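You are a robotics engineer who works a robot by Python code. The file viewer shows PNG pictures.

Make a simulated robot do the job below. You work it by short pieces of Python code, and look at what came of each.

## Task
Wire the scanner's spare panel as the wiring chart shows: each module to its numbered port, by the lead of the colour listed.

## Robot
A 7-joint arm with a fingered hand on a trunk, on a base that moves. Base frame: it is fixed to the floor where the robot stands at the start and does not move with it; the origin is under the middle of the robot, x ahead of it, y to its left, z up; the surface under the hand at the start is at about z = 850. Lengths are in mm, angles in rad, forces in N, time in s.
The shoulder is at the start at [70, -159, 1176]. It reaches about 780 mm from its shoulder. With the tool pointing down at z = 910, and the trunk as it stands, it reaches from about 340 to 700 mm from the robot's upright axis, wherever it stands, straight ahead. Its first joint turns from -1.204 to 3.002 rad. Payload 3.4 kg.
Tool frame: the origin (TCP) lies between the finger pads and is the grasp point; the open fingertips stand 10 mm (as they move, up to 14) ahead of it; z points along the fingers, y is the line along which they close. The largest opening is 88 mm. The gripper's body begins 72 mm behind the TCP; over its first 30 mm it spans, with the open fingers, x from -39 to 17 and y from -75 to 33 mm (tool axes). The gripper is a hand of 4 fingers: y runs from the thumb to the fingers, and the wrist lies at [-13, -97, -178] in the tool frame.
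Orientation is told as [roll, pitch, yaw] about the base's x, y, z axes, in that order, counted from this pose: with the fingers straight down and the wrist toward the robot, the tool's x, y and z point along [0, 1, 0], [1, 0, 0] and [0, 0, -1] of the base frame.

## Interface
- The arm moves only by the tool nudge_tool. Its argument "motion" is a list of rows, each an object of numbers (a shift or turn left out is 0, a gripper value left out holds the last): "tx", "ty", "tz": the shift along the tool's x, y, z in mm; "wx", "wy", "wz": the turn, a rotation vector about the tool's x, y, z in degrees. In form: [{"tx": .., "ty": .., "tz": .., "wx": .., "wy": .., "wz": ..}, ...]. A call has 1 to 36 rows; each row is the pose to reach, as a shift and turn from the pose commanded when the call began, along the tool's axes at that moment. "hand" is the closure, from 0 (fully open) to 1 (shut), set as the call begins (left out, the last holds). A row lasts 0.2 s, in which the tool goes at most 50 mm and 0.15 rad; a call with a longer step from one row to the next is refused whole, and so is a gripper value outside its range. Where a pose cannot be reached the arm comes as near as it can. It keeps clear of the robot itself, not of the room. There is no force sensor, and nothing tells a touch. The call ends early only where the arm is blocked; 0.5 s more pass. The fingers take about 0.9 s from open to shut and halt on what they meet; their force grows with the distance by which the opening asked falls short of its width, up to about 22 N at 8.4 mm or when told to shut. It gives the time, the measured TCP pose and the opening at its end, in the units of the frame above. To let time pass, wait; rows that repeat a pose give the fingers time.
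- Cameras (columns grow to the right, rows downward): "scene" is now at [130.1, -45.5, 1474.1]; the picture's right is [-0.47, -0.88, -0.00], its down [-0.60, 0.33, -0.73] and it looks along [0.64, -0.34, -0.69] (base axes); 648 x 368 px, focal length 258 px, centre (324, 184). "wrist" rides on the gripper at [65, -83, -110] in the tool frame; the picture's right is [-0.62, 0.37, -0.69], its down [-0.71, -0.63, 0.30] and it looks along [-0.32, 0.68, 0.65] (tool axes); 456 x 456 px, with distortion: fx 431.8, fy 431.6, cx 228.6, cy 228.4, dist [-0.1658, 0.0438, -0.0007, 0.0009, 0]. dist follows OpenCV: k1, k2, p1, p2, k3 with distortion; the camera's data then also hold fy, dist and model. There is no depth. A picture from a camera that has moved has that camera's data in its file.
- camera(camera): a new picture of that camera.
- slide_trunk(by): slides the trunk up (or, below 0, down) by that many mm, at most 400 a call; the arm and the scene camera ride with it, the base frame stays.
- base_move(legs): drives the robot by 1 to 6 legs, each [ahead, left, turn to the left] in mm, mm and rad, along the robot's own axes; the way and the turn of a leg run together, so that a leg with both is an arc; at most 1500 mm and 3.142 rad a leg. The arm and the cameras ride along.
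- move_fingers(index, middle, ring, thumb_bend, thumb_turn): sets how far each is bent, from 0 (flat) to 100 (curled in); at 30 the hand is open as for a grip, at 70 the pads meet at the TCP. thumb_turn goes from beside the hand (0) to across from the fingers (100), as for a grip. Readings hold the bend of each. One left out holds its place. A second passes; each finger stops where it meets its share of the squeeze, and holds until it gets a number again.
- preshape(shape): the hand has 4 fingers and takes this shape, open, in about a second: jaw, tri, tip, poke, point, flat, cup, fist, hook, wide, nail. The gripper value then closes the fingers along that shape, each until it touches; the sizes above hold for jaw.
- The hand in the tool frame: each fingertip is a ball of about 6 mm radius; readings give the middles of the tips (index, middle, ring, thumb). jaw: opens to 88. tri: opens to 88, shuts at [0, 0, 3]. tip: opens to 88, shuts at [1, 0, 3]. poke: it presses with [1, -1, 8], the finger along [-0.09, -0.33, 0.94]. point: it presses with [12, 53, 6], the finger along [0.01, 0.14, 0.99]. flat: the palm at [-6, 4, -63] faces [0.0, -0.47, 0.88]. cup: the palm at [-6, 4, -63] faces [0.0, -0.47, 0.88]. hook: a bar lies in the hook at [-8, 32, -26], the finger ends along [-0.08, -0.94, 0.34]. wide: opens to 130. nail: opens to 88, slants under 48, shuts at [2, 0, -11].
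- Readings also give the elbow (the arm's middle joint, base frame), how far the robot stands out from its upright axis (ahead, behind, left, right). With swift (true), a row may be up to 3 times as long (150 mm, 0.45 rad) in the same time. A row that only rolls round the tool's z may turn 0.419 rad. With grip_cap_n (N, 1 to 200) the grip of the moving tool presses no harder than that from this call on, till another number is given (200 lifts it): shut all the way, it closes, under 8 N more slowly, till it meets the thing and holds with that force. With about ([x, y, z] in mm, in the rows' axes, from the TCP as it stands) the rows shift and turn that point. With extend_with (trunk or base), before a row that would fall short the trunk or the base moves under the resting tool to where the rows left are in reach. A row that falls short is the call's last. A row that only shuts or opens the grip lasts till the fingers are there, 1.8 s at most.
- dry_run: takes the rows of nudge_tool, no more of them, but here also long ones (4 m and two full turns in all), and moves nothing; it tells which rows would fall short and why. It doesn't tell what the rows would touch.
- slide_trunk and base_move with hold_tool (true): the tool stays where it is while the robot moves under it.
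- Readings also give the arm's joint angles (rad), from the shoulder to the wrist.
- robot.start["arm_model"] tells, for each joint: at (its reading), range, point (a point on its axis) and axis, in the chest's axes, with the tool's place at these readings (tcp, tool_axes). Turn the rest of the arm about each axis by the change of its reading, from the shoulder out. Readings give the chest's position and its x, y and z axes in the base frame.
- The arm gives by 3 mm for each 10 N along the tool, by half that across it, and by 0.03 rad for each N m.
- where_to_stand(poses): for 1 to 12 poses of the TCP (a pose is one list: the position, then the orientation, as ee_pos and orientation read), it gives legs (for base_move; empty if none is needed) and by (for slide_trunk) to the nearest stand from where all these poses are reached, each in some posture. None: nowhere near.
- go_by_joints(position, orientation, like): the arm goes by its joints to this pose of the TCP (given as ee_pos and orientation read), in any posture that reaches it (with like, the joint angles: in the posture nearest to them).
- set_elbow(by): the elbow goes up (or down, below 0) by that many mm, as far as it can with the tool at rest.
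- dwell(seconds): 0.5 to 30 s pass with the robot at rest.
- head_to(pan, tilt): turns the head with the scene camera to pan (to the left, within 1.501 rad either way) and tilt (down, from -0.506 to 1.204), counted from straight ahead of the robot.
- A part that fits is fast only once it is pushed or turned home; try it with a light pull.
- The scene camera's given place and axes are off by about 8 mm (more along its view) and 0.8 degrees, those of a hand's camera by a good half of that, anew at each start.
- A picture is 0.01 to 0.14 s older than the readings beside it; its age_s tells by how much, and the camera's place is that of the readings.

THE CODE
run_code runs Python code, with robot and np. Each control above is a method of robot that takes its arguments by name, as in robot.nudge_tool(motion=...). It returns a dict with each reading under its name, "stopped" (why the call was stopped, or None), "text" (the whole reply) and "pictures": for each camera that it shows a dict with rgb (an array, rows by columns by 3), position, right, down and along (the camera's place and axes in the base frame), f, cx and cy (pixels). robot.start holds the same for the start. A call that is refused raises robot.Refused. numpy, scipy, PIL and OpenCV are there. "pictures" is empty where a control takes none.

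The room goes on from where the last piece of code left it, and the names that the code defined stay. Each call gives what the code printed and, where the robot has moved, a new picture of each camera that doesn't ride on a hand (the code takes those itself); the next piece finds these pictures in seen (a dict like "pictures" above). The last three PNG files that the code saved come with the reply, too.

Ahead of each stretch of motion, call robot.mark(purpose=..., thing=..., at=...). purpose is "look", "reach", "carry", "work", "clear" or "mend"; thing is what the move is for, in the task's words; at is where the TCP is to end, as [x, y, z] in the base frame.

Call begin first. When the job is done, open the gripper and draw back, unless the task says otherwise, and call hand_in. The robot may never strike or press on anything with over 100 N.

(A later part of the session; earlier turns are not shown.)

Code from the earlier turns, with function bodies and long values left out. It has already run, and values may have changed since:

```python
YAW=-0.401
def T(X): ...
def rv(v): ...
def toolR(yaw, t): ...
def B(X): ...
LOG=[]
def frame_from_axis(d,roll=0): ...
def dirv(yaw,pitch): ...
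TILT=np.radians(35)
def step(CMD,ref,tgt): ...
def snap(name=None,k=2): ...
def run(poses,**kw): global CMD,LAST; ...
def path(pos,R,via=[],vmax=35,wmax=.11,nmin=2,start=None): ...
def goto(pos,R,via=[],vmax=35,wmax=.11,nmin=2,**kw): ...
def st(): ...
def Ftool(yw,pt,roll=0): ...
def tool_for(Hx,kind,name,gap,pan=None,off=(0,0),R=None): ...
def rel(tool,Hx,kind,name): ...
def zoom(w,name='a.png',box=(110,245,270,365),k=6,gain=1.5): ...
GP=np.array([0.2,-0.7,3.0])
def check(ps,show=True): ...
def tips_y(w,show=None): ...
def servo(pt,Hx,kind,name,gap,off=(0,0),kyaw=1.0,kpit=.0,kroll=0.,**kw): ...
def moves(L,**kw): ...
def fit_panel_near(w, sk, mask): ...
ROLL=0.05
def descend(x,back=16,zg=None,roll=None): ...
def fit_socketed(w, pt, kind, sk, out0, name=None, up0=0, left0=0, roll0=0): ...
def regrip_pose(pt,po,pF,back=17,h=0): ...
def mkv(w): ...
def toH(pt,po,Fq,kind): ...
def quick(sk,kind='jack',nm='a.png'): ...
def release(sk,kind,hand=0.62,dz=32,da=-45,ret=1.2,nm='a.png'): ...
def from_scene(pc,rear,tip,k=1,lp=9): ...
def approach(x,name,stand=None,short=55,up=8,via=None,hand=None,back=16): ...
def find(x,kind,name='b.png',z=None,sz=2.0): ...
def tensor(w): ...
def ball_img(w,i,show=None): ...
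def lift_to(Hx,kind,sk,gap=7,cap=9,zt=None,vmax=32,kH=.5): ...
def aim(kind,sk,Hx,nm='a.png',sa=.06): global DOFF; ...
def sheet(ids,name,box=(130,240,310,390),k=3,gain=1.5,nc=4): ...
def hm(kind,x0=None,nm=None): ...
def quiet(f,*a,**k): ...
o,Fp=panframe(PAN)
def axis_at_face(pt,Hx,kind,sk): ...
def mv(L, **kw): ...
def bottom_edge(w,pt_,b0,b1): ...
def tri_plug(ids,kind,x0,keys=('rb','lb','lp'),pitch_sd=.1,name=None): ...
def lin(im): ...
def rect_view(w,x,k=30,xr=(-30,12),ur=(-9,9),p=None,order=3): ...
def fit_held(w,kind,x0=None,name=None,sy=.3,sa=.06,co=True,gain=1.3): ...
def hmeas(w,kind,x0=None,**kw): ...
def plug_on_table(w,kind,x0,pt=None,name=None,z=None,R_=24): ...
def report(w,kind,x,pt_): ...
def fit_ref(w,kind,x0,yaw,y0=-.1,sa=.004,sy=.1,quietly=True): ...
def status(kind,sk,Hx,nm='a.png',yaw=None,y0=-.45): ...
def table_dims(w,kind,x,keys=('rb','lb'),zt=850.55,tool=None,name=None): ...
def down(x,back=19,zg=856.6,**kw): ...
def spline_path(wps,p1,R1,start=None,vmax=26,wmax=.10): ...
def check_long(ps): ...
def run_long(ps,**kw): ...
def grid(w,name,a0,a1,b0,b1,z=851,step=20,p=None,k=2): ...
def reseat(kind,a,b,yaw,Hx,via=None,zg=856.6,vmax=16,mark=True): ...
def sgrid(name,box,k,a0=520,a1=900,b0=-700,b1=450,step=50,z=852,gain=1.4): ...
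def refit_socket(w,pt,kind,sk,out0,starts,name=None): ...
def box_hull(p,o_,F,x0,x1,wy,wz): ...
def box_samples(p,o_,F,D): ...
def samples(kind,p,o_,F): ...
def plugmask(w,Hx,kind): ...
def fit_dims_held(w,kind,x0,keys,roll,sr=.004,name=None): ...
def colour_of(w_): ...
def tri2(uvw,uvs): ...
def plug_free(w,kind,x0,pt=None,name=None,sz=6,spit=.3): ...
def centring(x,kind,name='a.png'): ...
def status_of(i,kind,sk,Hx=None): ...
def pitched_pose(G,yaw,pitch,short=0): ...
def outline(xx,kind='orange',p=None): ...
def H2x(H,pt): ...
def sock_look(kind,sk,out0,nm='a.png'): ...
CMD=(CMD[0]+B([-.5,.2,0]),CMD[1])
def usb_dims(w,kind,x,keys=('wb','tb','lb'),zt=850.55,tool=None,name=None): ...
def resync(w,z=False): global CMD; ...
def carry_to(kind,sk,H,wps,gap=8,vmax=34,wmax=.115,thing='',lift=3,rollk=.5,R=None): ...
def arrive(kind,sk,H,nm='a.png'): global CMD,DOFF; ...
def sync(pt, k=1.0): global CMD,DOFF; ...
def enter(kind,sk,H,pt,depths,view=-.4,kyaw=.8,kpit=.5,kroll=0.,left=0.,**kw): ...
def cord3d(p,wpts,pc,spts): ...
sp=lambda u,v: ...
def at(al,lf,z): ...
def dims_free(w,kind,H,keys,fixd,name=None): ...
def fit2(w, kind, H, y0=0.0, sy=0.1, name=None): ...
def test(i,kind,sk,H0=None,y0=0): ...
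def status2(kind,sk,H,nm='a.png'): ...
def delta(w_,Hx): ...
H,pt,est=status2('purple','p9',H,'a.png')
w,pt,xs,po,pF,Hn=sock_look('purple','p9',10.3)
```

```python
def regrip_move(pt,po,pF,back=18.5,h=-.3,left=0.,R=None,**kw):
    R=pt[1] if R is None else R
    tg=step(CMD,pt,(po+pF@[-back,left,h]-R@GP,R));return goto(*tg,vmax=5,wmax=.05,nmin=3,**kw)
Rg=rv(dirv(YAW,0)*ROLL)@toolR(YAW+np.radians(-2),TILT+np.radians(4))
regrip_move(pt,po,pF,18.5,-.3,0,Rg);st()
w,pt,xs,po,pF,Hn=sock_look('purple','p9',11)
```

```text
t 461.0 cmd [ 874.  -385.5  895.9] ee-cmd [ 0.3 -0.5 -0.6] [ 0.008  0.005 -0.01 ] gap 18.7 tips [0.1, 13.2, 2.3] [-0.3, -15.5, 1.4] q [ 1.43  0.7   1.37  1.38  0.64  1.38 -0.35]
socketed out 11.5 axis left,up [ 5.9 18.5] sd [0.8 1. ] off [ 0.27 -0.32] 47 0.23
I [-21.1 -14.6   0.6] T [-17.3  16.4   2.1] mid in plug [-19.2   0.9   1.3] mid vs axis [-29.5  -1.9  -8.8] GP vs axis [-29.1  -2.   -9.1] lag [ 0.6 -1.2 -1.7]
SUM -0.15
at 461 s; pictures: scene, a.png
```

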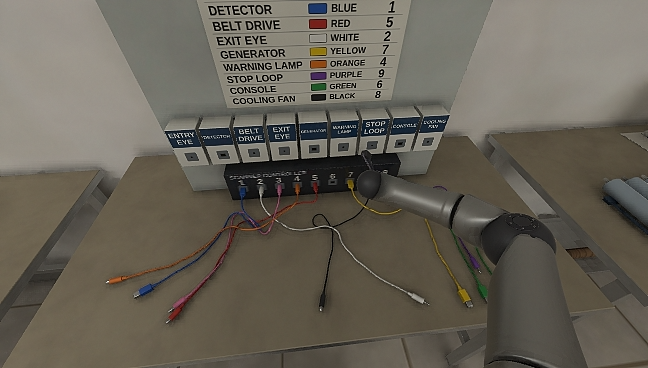

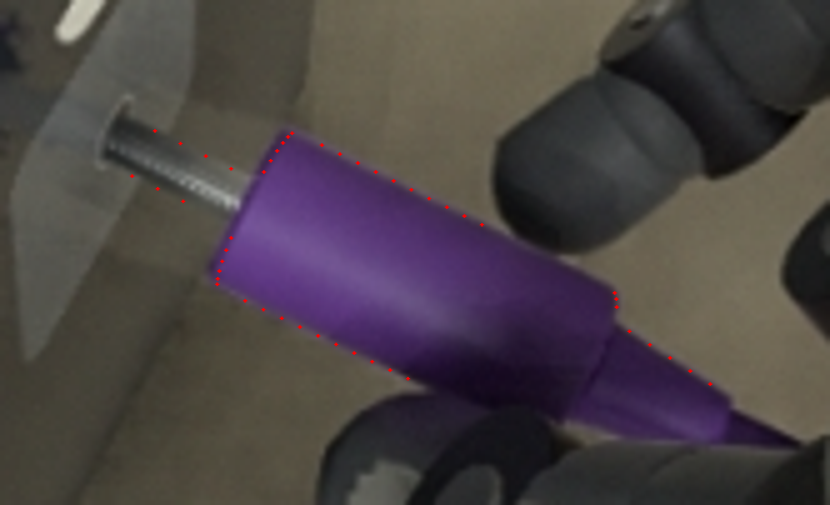

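```python
BK=19;run([CMD]*3,hand=0.945);st();H,pt,est=status2('purple','p9',np.r_[GP+Ftool(-.02,TILT-.14)[:,0]*19,-.02,TILT-.14],'a.png')
```

```text
t 462.5 cmd [ 874.  -385.5  895.9] ee-cmd [ 0.5 -0.4 -0.4] [ 0.008  0.005 -0.01 ] gap 10.5 tips [1.3, 7.4, 2.3] [-0.1, -10.3, 2.5] q [ 1.43  0.7   1.37  1.38  0.64  1.38 -0.35]
t 462.5 depth 3.6 view -4.74 perp -0.03 ang [1.  1.8] | SUM -4.48 diff 16.34 back 18.8 | lag [ 0.8 -1.1 -1.1] mid vs axis [-2.3 -8.3] I [0.8 9.8 3.7] T [ -0.2 -10.5   1.7]
   -> view -2.44 (-2.77 -2.12) perp 0.01 rb 5.86 med 0.11
at 463 s; pictures: scene, a.png
```

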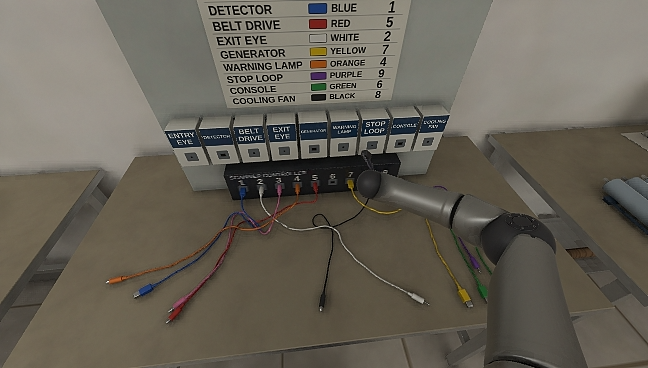

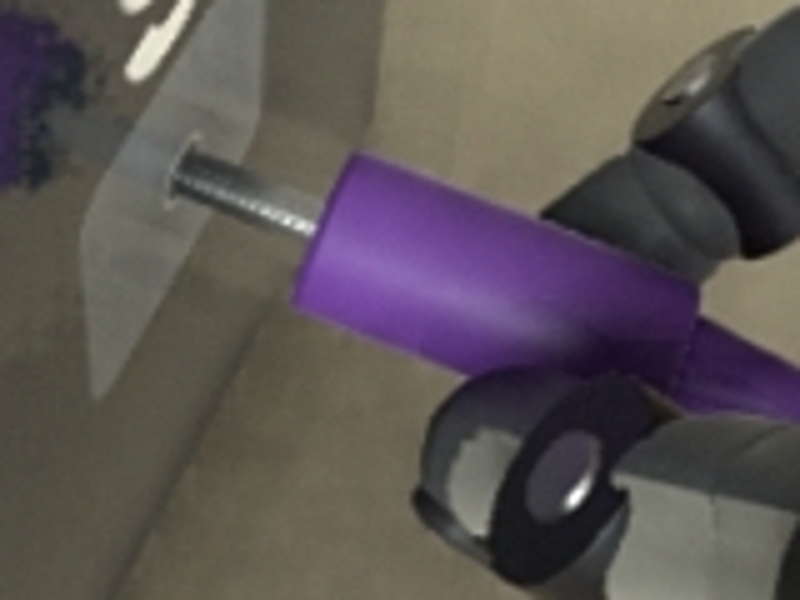

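```python
robot.mark(purpose='work',thing='purple plug into port 9',at=(CMD[0]+Fp@[11,1,6]).tolist())
moves([(0,.4,1.3),(.5,.8,2.5),(2,1.0,3.1),(3.6,1.1,3.4),(5.2,1.3,3.6)]);H,pt,est=status2('purple','p9',H,'a.png');st()
```

```text
t 464.1 depth 6.8 view -3.39 perp 0.19 ang [-1.7 -5.7] | SUM -5.45 diff 15.56 back 18.4 | lag [-0.8 -0.5 -0.8] mid vs axis [-0.5 -4.4] I [0.4 9.5 3.4] T [-0.6 -9.8  1.4]
   -> view -1.34 (-1.67 -1.01) perp 0.17 rb 5.91 med 0.17
t 464.1 cmd [ 879.2 -384.2  899.5] ee-cmd [-2.3 -0.2 -0.9] [ 0.009  0.003 -0.007] gap 9.3 tips [1.3, 7.4, 2.3] [0.7, -9.4, 0.9] q [ 1.44  0.69  1.37  1.36  0.65  1.38 -0.36]
at 464 s; pictures: scene, a.png
```

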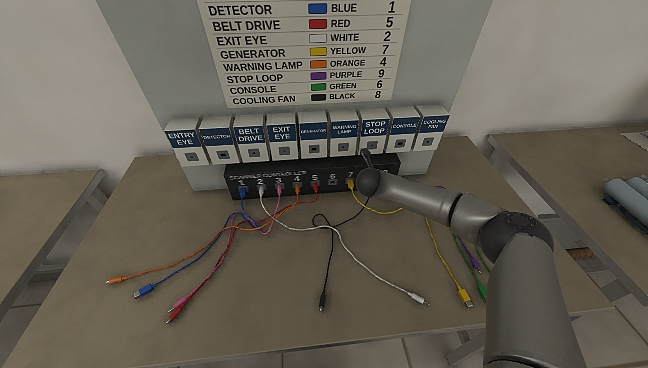

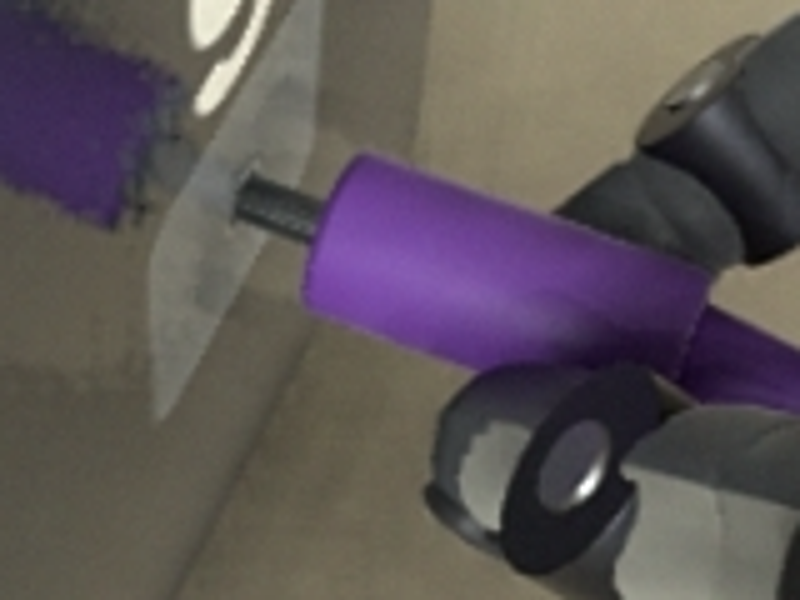

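```python
moves([(-1,0,0),(-1.8,-.2,1.0),(-2.2,-.3,2.2),(-2.2,-.3,2.9)],hand=0.86);st()
w,pt,xs,po,pF,Hn=sock_look('purple','p9',7.5)
```

```text
t 465.4 cmd [ 877.  -384.5  902.4] ee-cmd [ 0.7  1.  -1.3] [ 0.009  0.001 -0.005] gap 11.9 tips [0.1, 11.3, 3.6] [0.6, -12.7, 3.1] q [ 1.44  0.7   1.37  1.38  0.65  1.38 -0.36]
socketed out 7.1 axis left,up [11.8 20.6] sd [1.1 1.3] off [ 0.17 -0.14] 37 0.15
I [-20.   -8.1   7.4] T [-14.6  18.7   8. ] mid in plug [-17.3   5.3   7.7] mid vs axis [-26.1   0.1  -1.5] GP vs axis [-26.1   0.1  -1.8] lag [ 0.6 -0.2 -0.9]
SUM -0.66
at 465 s; pictures: scene, a.png
```

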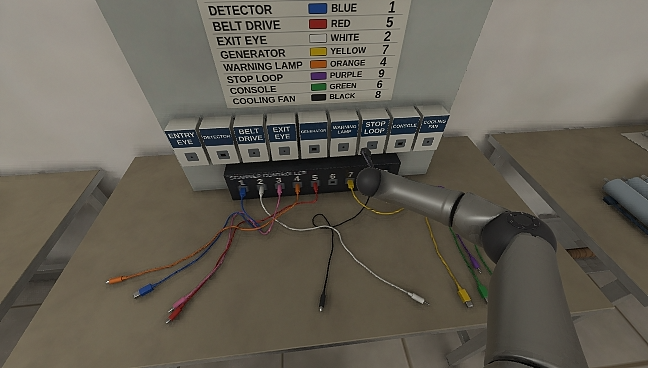

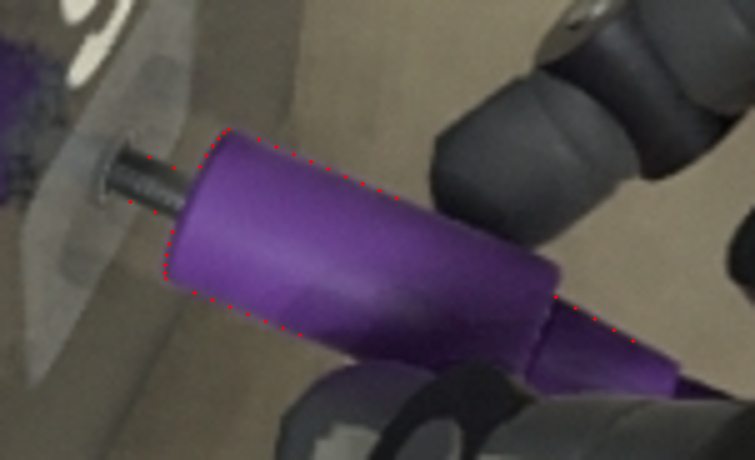

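```python
moves([(0,-.2,.6),(0,-.2,.6)],hand=0.945)
moves([(1.5,.1,.2),(3,.4,.3),(4.5,.7,.3),(6,1.0,.3)]);H,pt,est=status2('purple','p9',np.r_[GP+Ftool(-.02,TILT+.04)[:,0]*18.5,-.02,TILT+.04],'a.png');st()
```

```text
t 468.0 depth 8.1 view 0.83 perp -0.03 ang [4.  7.2] | SUM 1.99 diff 16.99 back 18.6 | lag [-3.2 -0.9 -0.4] mid vs axis [-1.2 -0.2] I [ 0.5 11.   3.5] T [-0.6 -9.8  1.4]
   -> view 2.85 (2.93 2.77) perp -0.03 rb 5.84 med 0.17
t 468.0 cmd [ 883.  -383.7  903.3] ee-cmd [-2.4 -0.4 -0.6] [ 0.008  0.001 -0.008] gap 10.3 tips [0.6, 8.7, 3.7] [-0.9, -9.1, 2.3] q [ 1.44  0.69  1.37  1.36  0.65  1.38 -0.37]
at 468 s; pictures: scene, a.png
```

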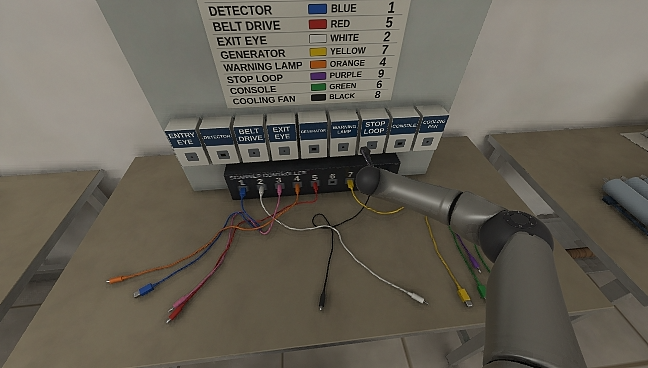

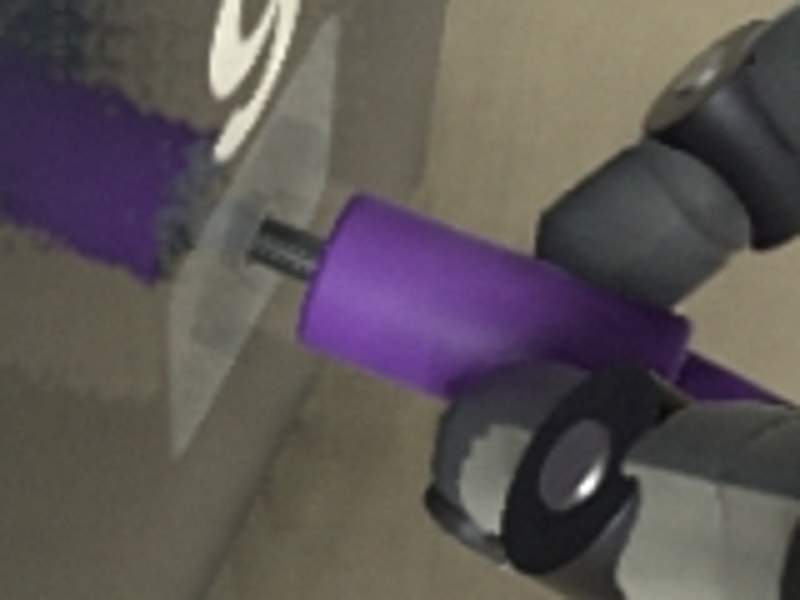

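```python
moves([(1.7,.5,-.1),(3.4,.9,-.2),(5,1.2,-.3),(6.5,1.4,-.4)]);H,pt,est=status2('purple','p9',H,'a.png');st()
```

```text
t 469.2 depth 10.1 view -2.14 perp -0.03 ang [-1.8 -2.1] | SUM 1.99 diff 16.79 back 17.3 | lag [-5.9 -1.5  0.8] mid vs axis [-0.6  0.6] I [ 0.3 11.1  3.3] T [-1.4 -9.4  0.9]
   -> view -0.71 (-0.56 -0.86) perp 0.00 rb 5.94 med 0.12
t 469.2 cmd [ 889.5 -382.3  902.9] ee-cmd [-4.9 -0.9  1.4] [ 0.004  0.004 -0.01 ] gap 10.0 tips [1.2, 9.4, 3.0] [-1.9, -7.8, 2.0] q [ 1.44  0.67  1.37  1.32  0.66  1.37 -0.38]
at 469 s; pictures: scene, a.png
```

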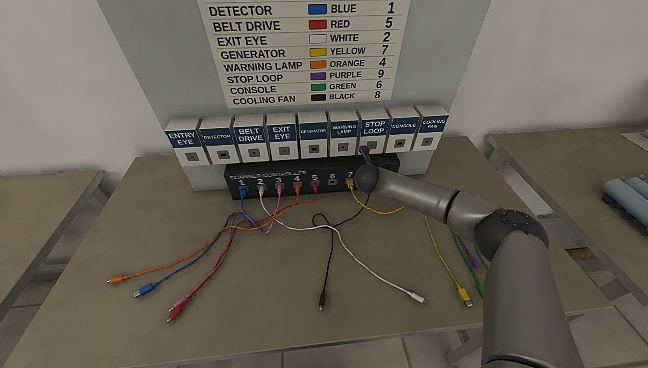

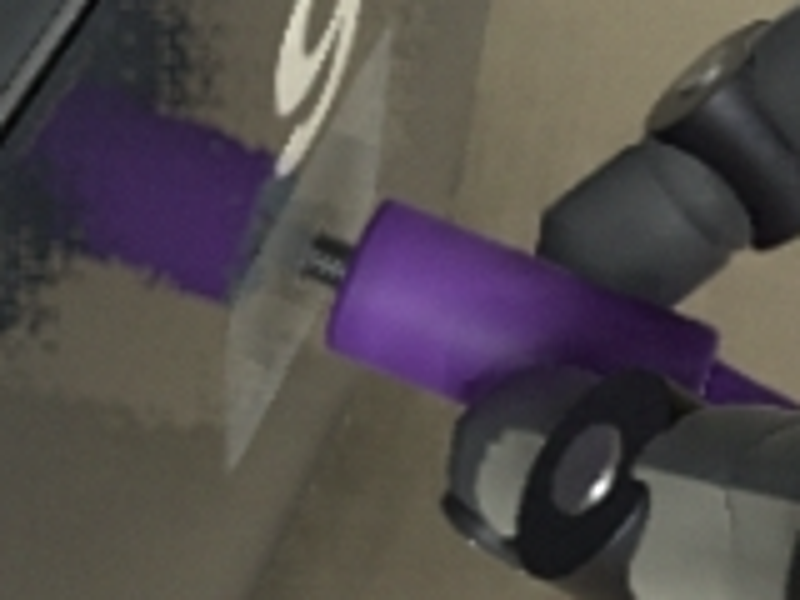

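```python
moves([(1.8,.2,-.2),(3.6,.3,-.3)]);H,pt,est=status2('purple','p9',H,'a.png');st()
```

```text
t 470.2 depth 21.3 view -6.02 perp -0.58 ang [-1.5 -5.9] | SUM 9.23 diff 10.57 back 20.6 | lag [-3.1 -1.6  4.4] mid vs axis [-2.8  3.9] I [1.5 9.8 4.1] T [ 1.7 -3.4  3. ]
   -> view -5.79 (-5.89 -5.68) perp -0.59 rb 6.22 med 0.20
t 470.2 cmd [ 893.1 -382.   902.6] ee-cmd [-2.5 -1.8  3.9] [ 0.004 -0.002 -0.007] gap 8.5 tips [2.8, 5.5, 1.3] [3.7, -3.7, 1.1] q [ 1.44  0.65  1.37  1.29  0.66  1.35 -0.39]
at 470 s; pictures: scene, a.png
```

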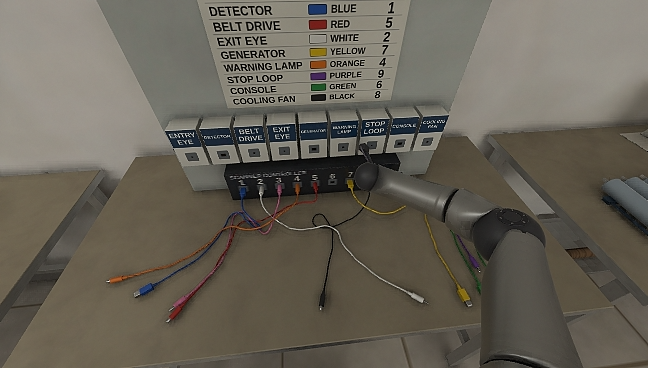

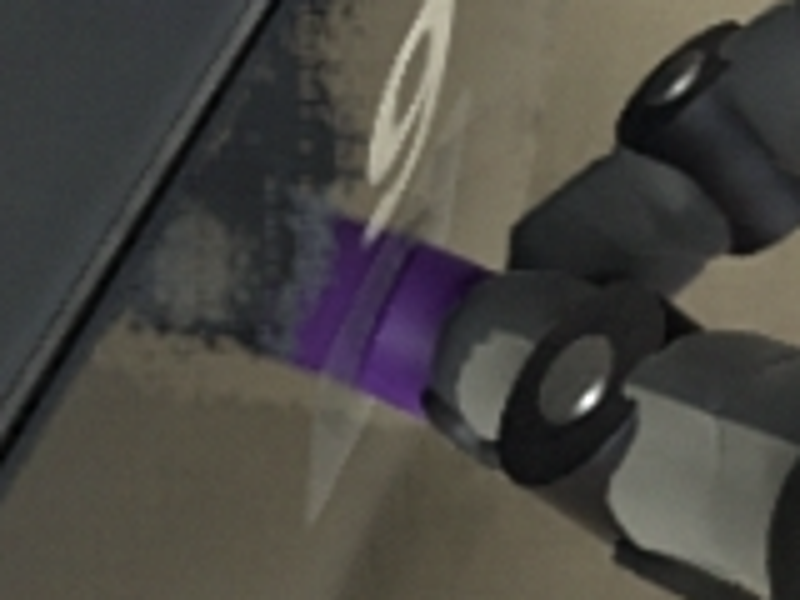

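```python
moves([(-2.5,-.5,.8),(-5.5,-1,1.5)]);st();w=snap();zoom(w,'b.png',k=5)
w,pt=release('p9','purple',hand=0.72,ret=0,dz=35,da=-50)
pc=sgrid('s.png',(330,150,560,330),5,a0=500)
```

```text
t 471.3 cmd [ 887.6 -383.   904.1] ee-cmd [ 2.6 -0.8  2.8] [ 0.005 -0.005 -0.004] gap 9.3 tips [0.7, 5.2, 2.4] [3.9, -5.0, 1.6] q [ 1.45  0.67  1.37  1.32  0.66  1.36 -0.38]
t 474.2 cmd [ 837.6 -383.   939.1] ee-cmd [1.6 0.6 0.7] [ 0.008  0.001 -0.006] gap 26.9 tips [-0.4, 18.2, 3.6] [-0.3, -19.5, 2.6] q [ 1.53  0.84  1.37  1.65  0.68  1.52 -0.34]
panel p8 p9 tool corr [0.7  0.32 0.45] [ 0.001 -0.001 -0.003] sd [0.19 0.16 0.37] n,med (50, 0.07)
socketed out 1.5 axis left,up [ -5.9 -10.2] sd [0.7 1.3] off [-0.01 -0.26] 62 0.13
at 474 s; pictures: scene, b.png, a.png, s.png
```

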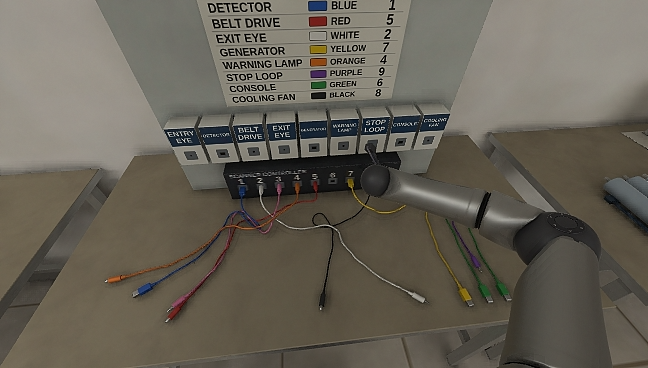

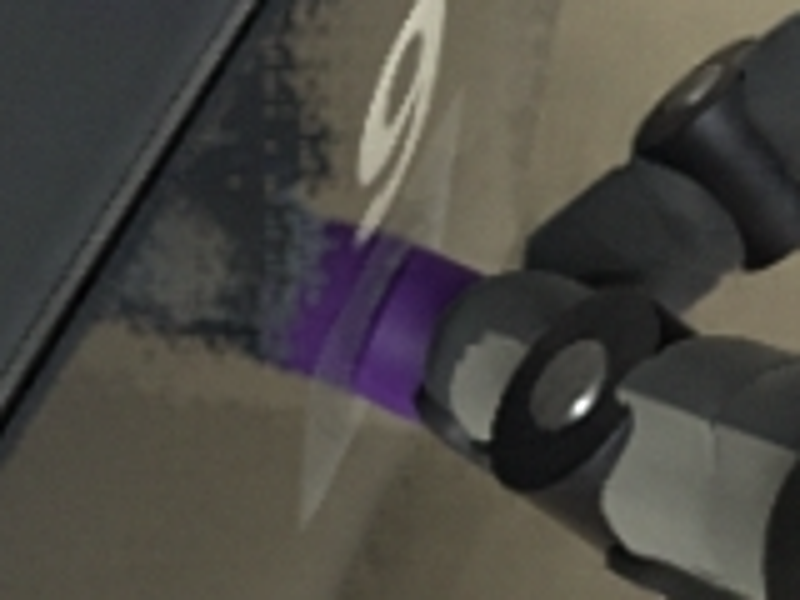

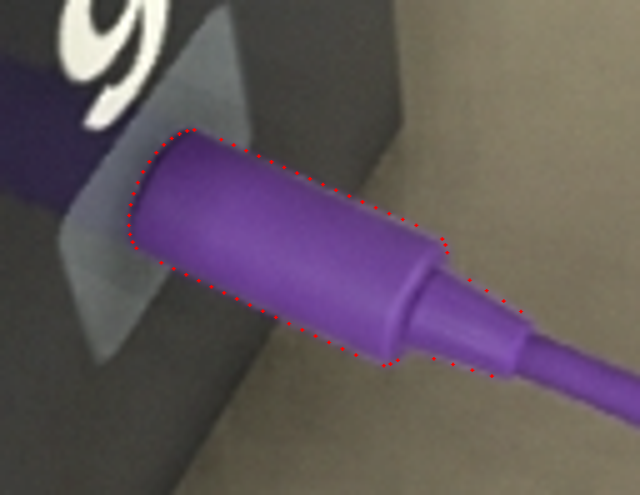

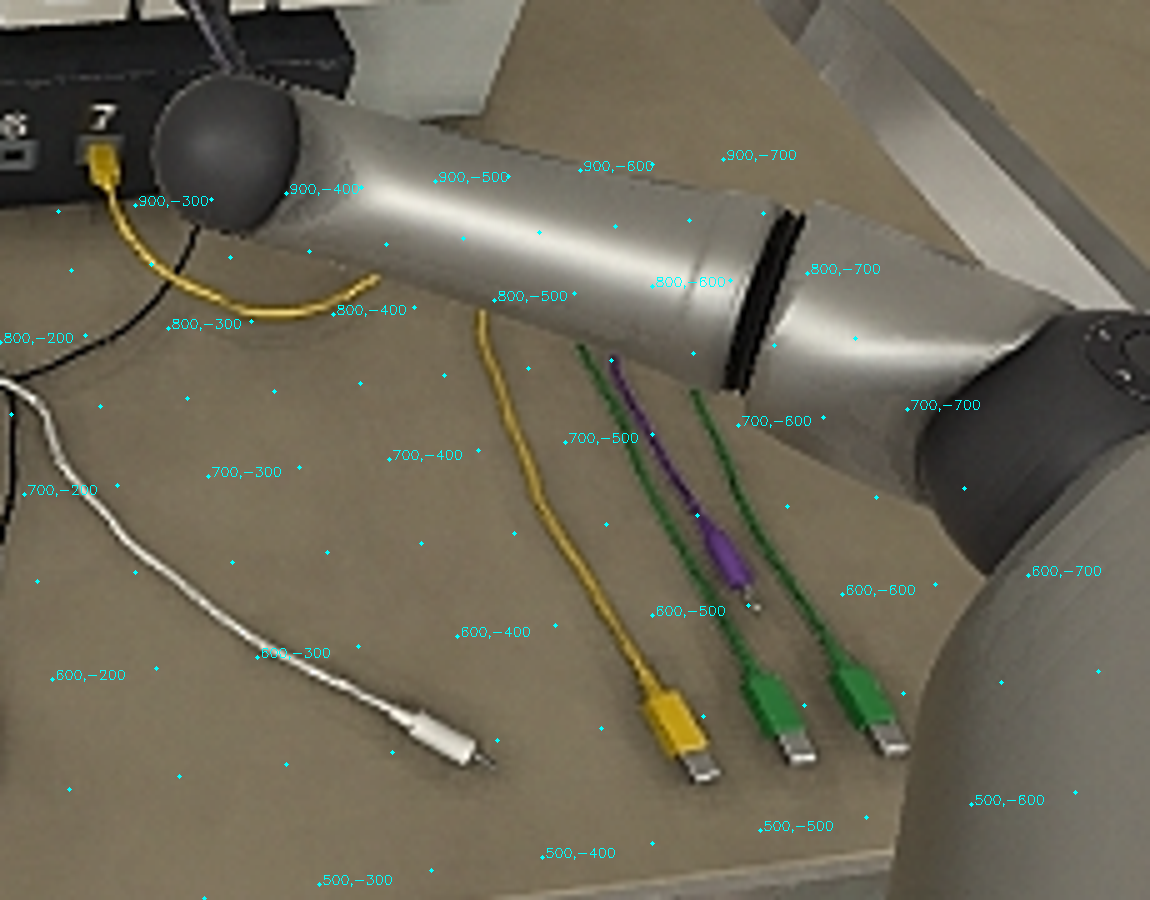

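```python
sync(pt,.6);BK=17.5
x=np.r_[551-13,-534,856.2,np.radians(181),0,0]
ok=approach(x,'green lead, left plug',short=45,up=8,hand=0.73,back=17.5,via=[(740,-400,985),(640,-525,965)])
w=snap('w.png');x,med=plug_on_table(w,'usb',x,name='a.png');xx,D,med=usb_dims(w,'usb',x)
```

```text
wrist max a 709.0
26 rows; every row is in reach | model end q [ 1.08  0.82  2.39  0.31  1.6   1.98 -2.97] margin 0.03
t 480.9 cmd [ 583.1 -530.6  903.3] ee-cmd [-0.3  1.6  0.1] [ 0.002  0.006 -0.005] gap 22.4 tips [-0.4, 18.2, 3.6] [0.1, -19.1, 2.5] q [ 1.96  0.79 -0.    0.99 -0.09 -1.68 -1.97]
plug [ 538.2 -533.5  856.9] yaw,pitch [179.5   0.1   1.5] n 78 med 0.14
table fit [ 538.  -533.2] 179.3 {'wb': np.float64(7.69), 'tb': np.float64(5.69), 'lb': np.float64(26.1)} [0.12 0.26 0.19] 76 0.23
at 481 s; pictures: scene, w.png, a.png
```

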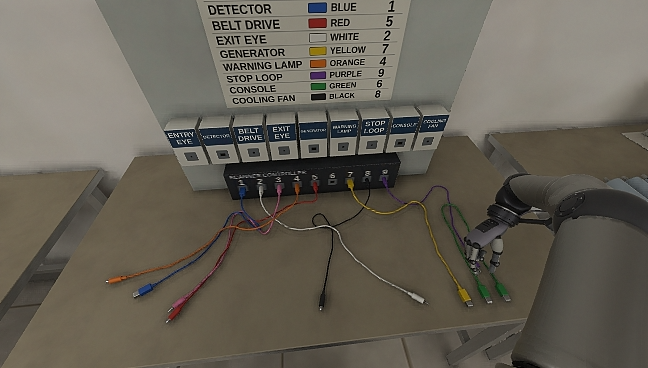

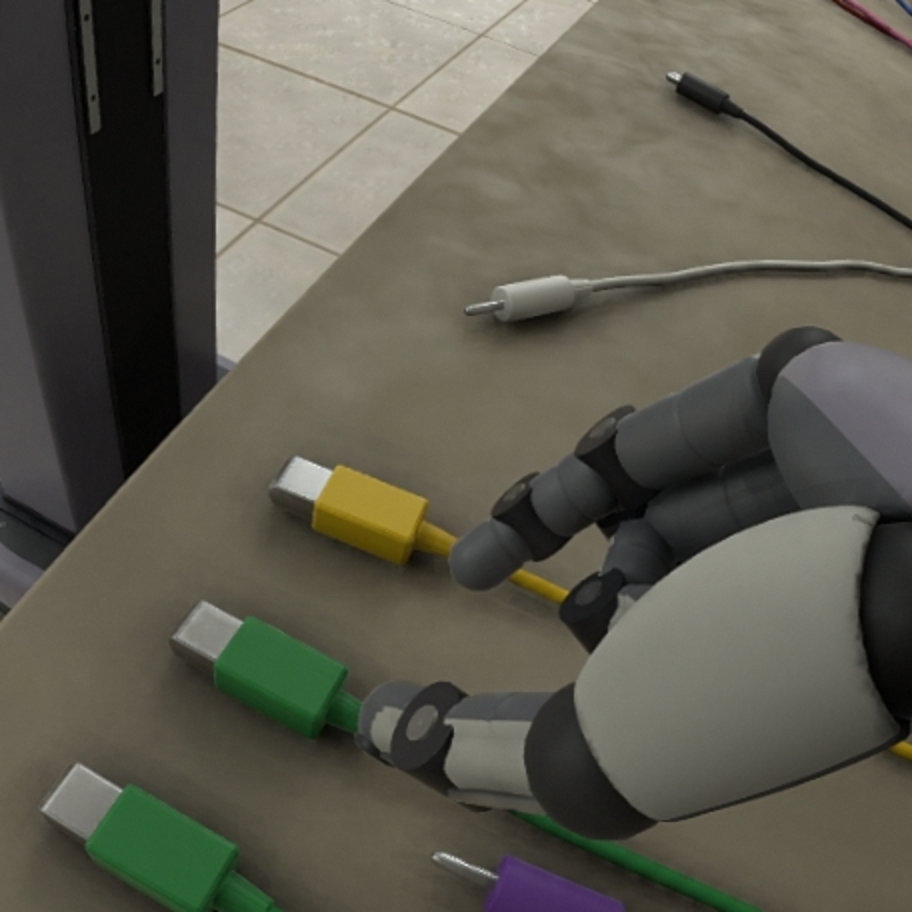

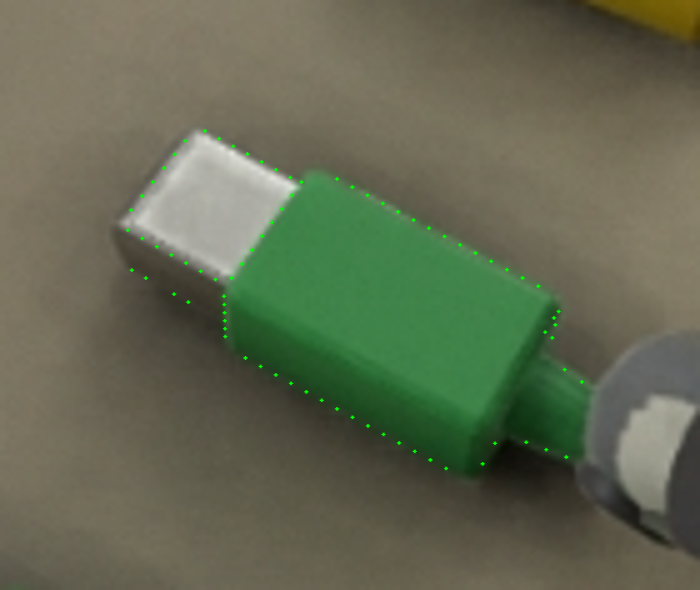

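```python
def down2(x,back,zg,dt=3,yaw=None,**kw):
    G=x[:3]-dirv(x[3],0)*back;G[2]=zg;yw=x[3] if yaw is None else yaw
    R1=rv(dirv(YAW+yw,0)*ROLL)@toolR(YAW+yw,TILT+np.radians(dt));p1=B(G)-R1@GP
    dz=CMD[0][2]-p1[2];ps=path(p1,R1,via=[p1+[0,0,min(22,dz*.6)]],vmax=15,wmax=.1)
    if check(ps,False):run(ps,**kw);st();return True
def usb_pick(x,zg=856.6):
    global H
    if not down2(x,18,zg):return
    w=snap();x2,med=plug_on_table(w,'usb',x,R_=10);a,b=tips_y(w)
    m_=T(w['tool'][0]+w['tool'][1]@(a+b)/2);e=frame_from_axis(dirv(x2[3],0)).T@(m_-x2[:3]);print('mid in plug',e.round(1))
    if abs(e[1])<3.5 and med<.25:
        run([CMD]*3,hand=1.0);st();H=hm('usb',np.r_[GP+Ftool(0,TILT+.05)[:,0]*18,0,TILT+.05,0]);fit_held(LOG[-1],'usb',H,name='a.png')
resync(w);usb_pick(x)
```

```text
t 482.7 cmd [ 558.2 -532.9  858.8] ee-cmd [-1.6  2.   0.3] [ 0.008 -0.002 -0.005] gap 23.1 tips [1.2, 18.1, 3.1] [0.1, -19.1, 2.5] q [ 1.83  0.81  0.02  0.97 -0.08 -1.63 -1.99]
plug [ 538.8 -535.4  855.9] yaw,pitch [179.5   0.1   0.9] n 69 med 0.15
mid in plug [-16.6  -1.9   1.1]
t 484.0 cmd [ 558.2 -532.9  858.8] ee-cmd [-1.7  1.9 -0.1] [ 0.006 -0.001 -0.004] gap 9.9 tips [1.7, 12.0, 2.5] [-0.3, -9.0, 2.2] q [ 1.83  0.81  0.02  0.98 -0.08 -1.63 -1.99]
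uI 9.44 uT -8.87 SUM 0.57 diff 18.31 mid [-15.8  -0.4  -0. ] ang [-5.3  3.7  5.3] I [ 1.7 12.7  4.3] T [-0.2 -9.7  1.7]
held [13.16 -0.41 12.73] yaw,pitch(,roll) [-5.7  3.3  5.8] mid in plug [-15.9  -0.3  -0. ] span 22.4 n 58 med 0.23
at 484 s; pictures: scene, a.png
```

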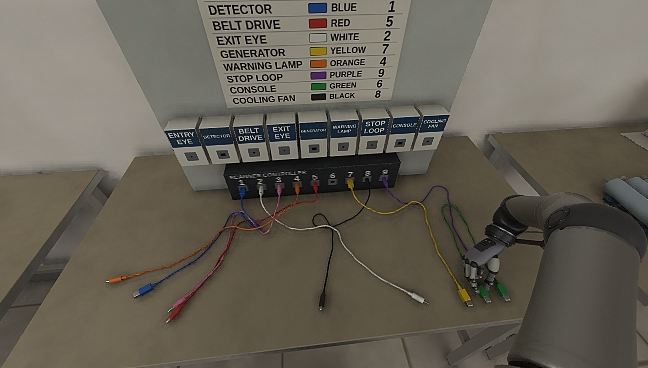

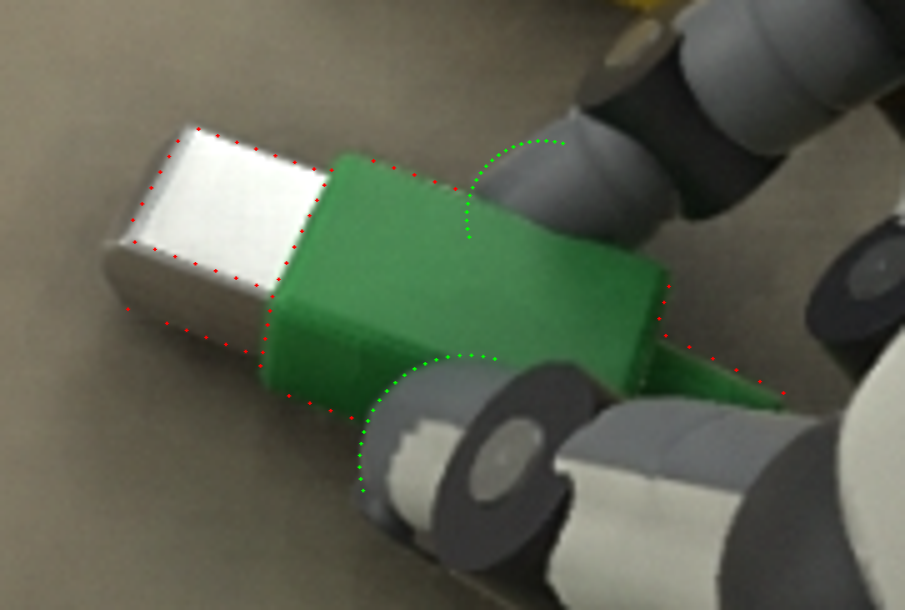

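```python
Hp=H.copy();Hp[3]*=.7
ps=carry_to('usb','p6',Hp,[(562,-525,882,175),(582,-480,900,140),(630,-390,906,92),(720,-282,913,45),(808,-229,914,8)],gap=12)
robot.mark(purpose='carry',thing='green plug to port 6',at=ps[-1][0].tolist())
if check_long(ps):
    run_long(ps);st();H,pt=arrive('usb','p6',H)
```

```text
32 rows; every row is in reach
t 491.9 cmd [ 862.5 -220.9  902.9] ee-cmd [ 0.3 -1.  -1.4] [ 0.008  0.006 -0.009] gap 9.4 tips [-0.2, 11.6, 2.7] [-1.1, -10.6, 1.6] q [ 1.33  0.26  1.49  1.22 -2.59 -1.74  2.86]
held [11.64 -0.65 13.71] yaw,pitch(,roll) [-3.1  2.1 -0.7] mid in plug [-16.1  -0.2   1.9] span 23.2 n 60 med 0.14
panel p5 p9 tool corr [ 0.18 -0.15 -0.3 ] [ 0.005  0.002 -0.004] sd [0.06 0.07 0.15] n,med (173, 0.07)
tip rel socket (in,left,up) [-12.27  -0.59  -2.24] axis left,up deg [-0.9  1.4] roll -3.0
DOFF [ 0.1  0.1 -0. ] lag [ 0.3 -0.6 -0.9]
at 492 s; pictures: scene, a.png, b.png
```

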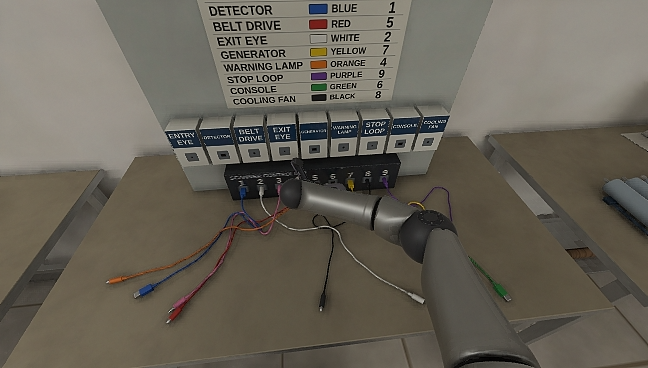

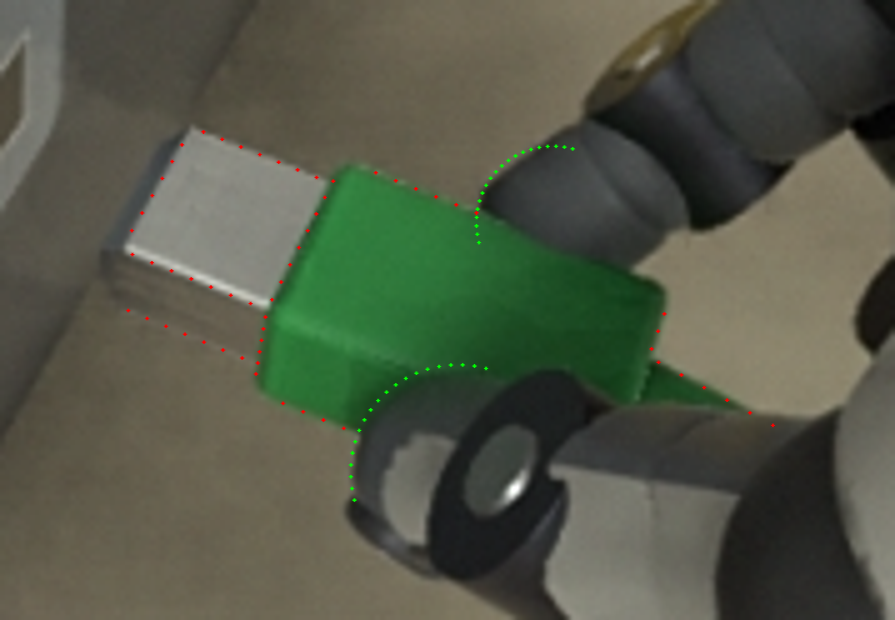

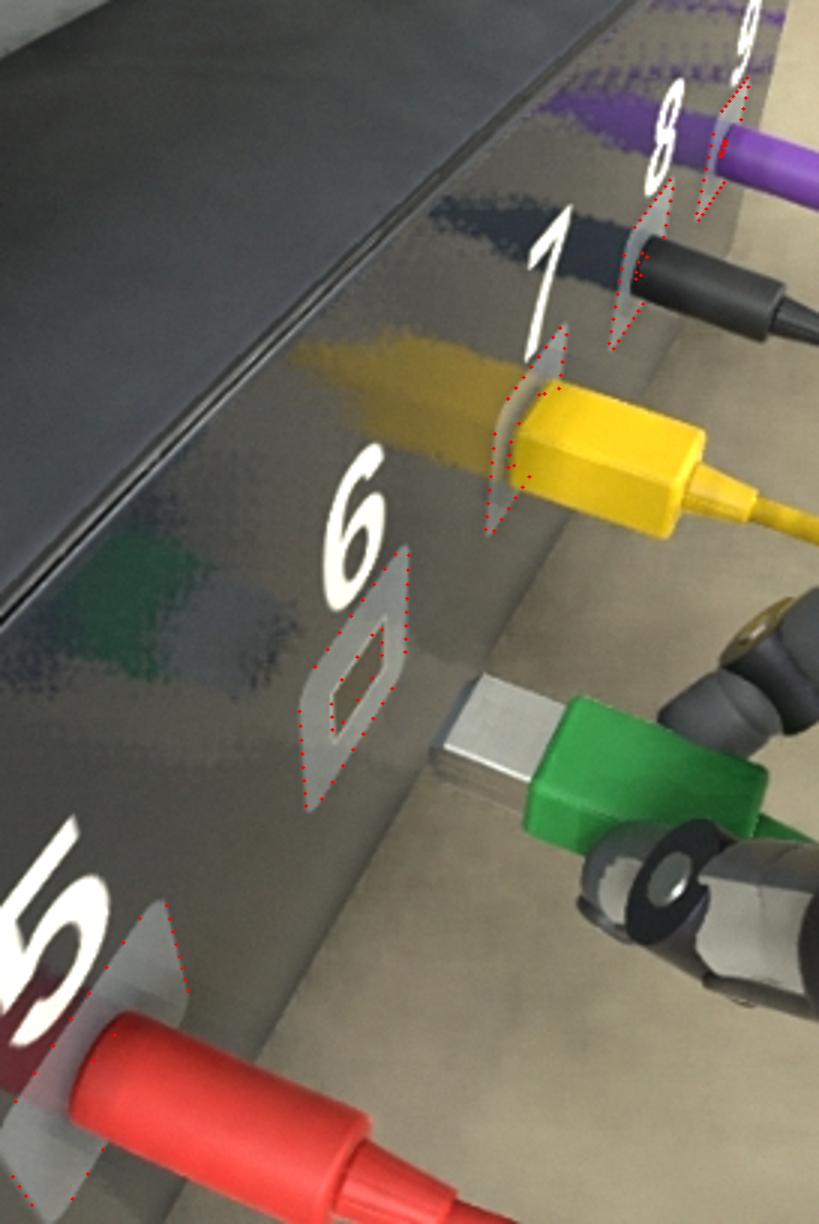

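```python
sync(pt,.6)
robot.mark(purpose='work',thing='green plug into port 6',at=tool_for(H,'usb','p6',-12.9)[0].tolist())
servo(pt,H,'usb','p6',1.5,off=(0,0),kyaw=1,kpit=.3,kroll=1,vmax=5,nmin=3);H,pt=status('usb','p6',H);e=rel(pt,H,'usb','p6');st()
```

```text
t 493.2 depth -1.1 view 0.44 perp 1.03 ang [0.2 1.1] | SUM 2.36 diff 19.00 back 16.1 | lag [ 0.5 -1.1  0.3] mid vs axis [-1.   2.2] I [ 0.5 12.   3.5] T [ -0.5 -11.2   1.5]
tip rel socket (in,left,up) [-1.06 -0.63  0.93] axis left,up deg [0.2 1.1] roll -1.3
t 493.2 cmd [ 873.5 -221.2  904.9] ee-cmd [ 0.1 -0.2  1.8] [ 0.002  0.004 -0.004] gap 9.4 tips [-0.2, 11.6, 2.7] [-1.1, -10.6, 1.6] q [ 1.35  0.27  1.51  1.2  -2.57 -1.68  2.83]
at 494 s; pictures: scene, a.png
```

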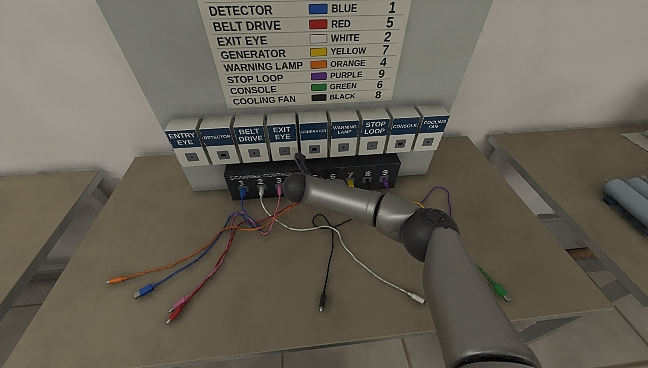

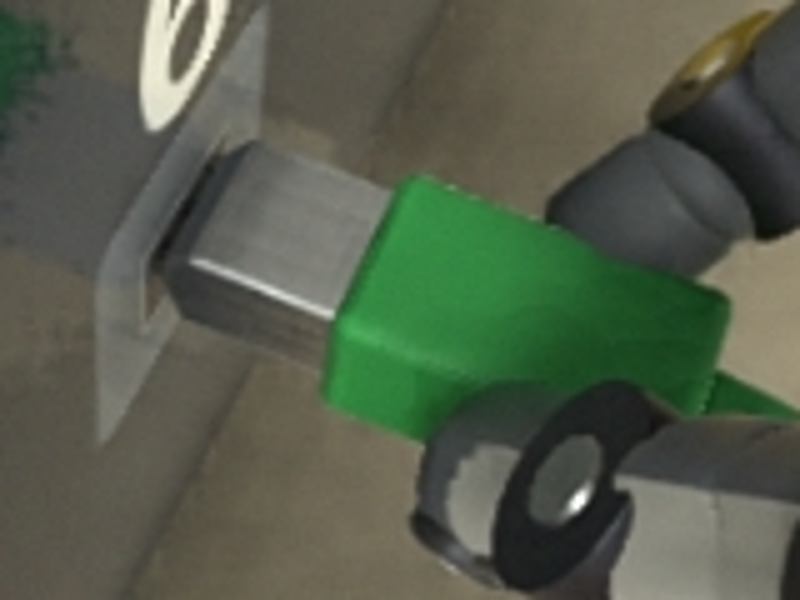

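```python
enter('usb','p6',H,pt,[-0.8,0.6,2.6,5.0],view=0.1,kroll=.7,kpit=.3,left=.3);H,pt=status('usb','p6',H);e=rel(pt,H,'usb','p6')
if e[0]>2.0 and abs(e[1])<1.2 and abs(e[2])<1.3:
    moves([(2.5,.3,-.2),(5,.7,-.4),(7.5,1.1,-.6),(10,1.4,-.8)]);H,pt=status('usb','p6',H);e=rel(pt,H,'usb','p6')
```

```text
t 494.9 depth 3.4 view -1.67 perp -0.31 ang [-1.  -2.8] | SUM 2.11 diff 18.72 back 15.7 | lag [-0.3 -1.1  0.5] mid vs axis [-0.2  1.6] I [ 0.3 12.2  3.3] T [ -0.6 -10.7   1.4]
tip rel socket (in,left,up) [ 3.41 -0.67 -1.75] axis left,up deg [-1.  -2.8] roll -0.3
at 495 s; pictures: scene, a.png
```

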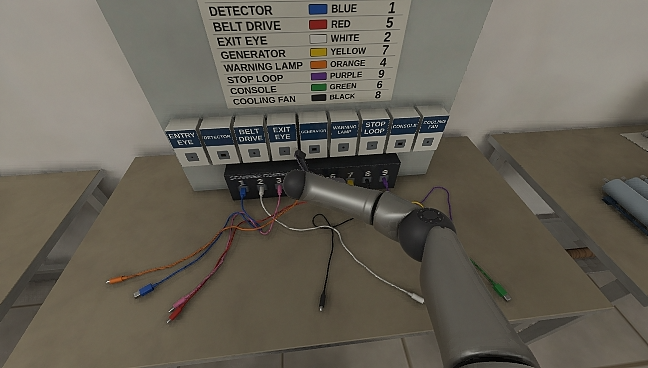

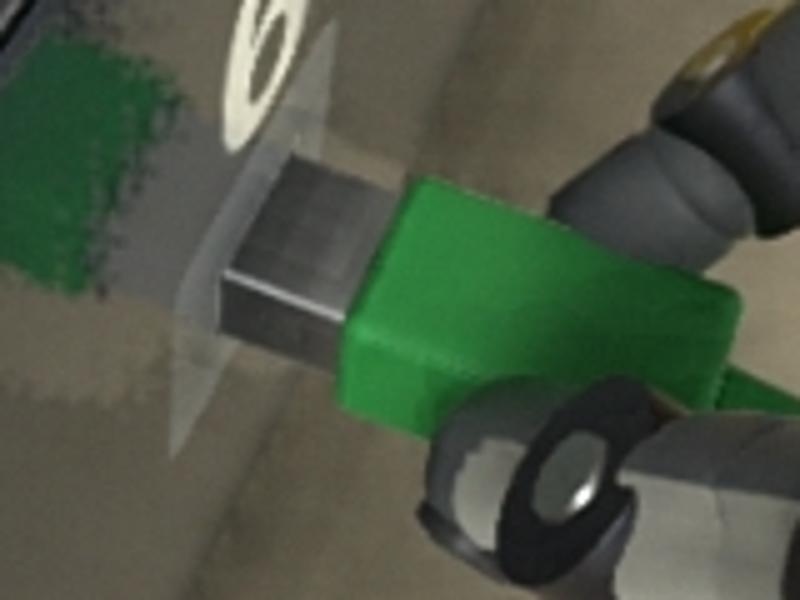

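```python
moves([(2.5,.2,-.2),(5,.5,-.4),(7.5,.9,-.6),(10,1.2,-.8)]);H,pt=status('usb','p6',H);e=rel(pt,H,'usb','p6')
```

```text
t 496.1 depth 7.3 view -1.91 perp -2.80 ang [-0.4 -1.8] | SUM 2.48 diff 18.08 back 14.8 | lag [-5.3 -0.2 -1. ] mid vs axis [ 1.2 -0.6] I [ 0.4 12.6  3.4] T [-1.1 -9.5  1.1]
tip rel socket (in,left,up) [ 7.32  1.24 -3.35] axis left,up deg [-0.4 -1.8] roll -0.8
at 496 s; pictures: scene, a.png
```

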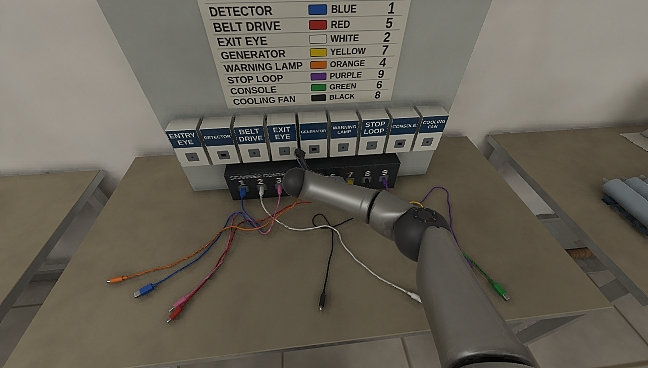

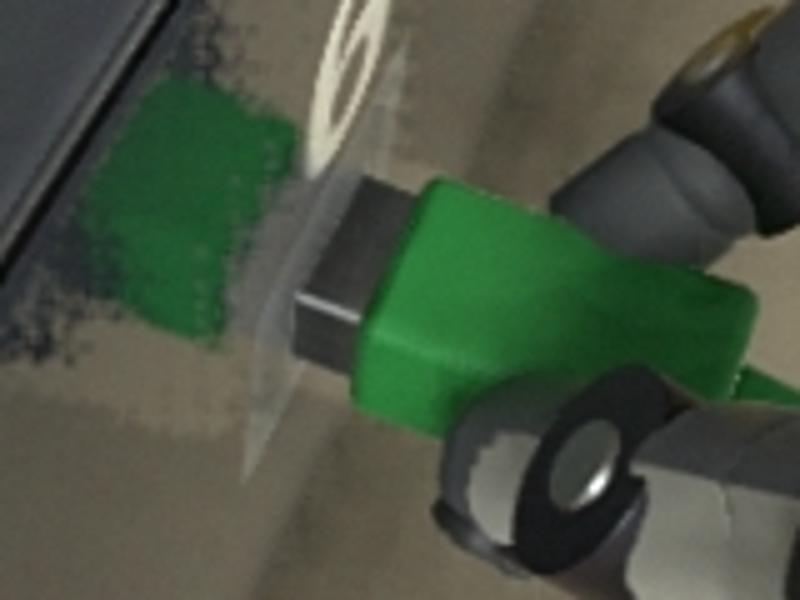

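```python
moves([(2,.1,0),(4,.2,-.1),(6,.3,-.2),(7.8,.3,-.2)]);H,pt=status('usb','p6',H);st()
```

```text
t 497.4 depth 11.6 view -1.06 perp -2.54 ang [-0.2 -1.8] | SUM 2.24 diff 18.28 back 14.2 | lag [-8.  -0.2  0. ] mid vs axis [1.5 0.2] I [ 0.4 12.6  3.4] T [-1.4 -9.7  0.9]
t 497.4 cmd [ 897.4 -218.6  903.3] ee-cmd [-7.2 -2.8  1.2] [ 0.002  0.01  -0.013] gap 9.0 tips [0.3, 11.6, 2.9] [-1.6, -9.2, 2.1] q [ 1.35  0.2   1.51  1.03 -2.54 -1.61  2.78]
at 497 s; pictures: scene, a.png
```

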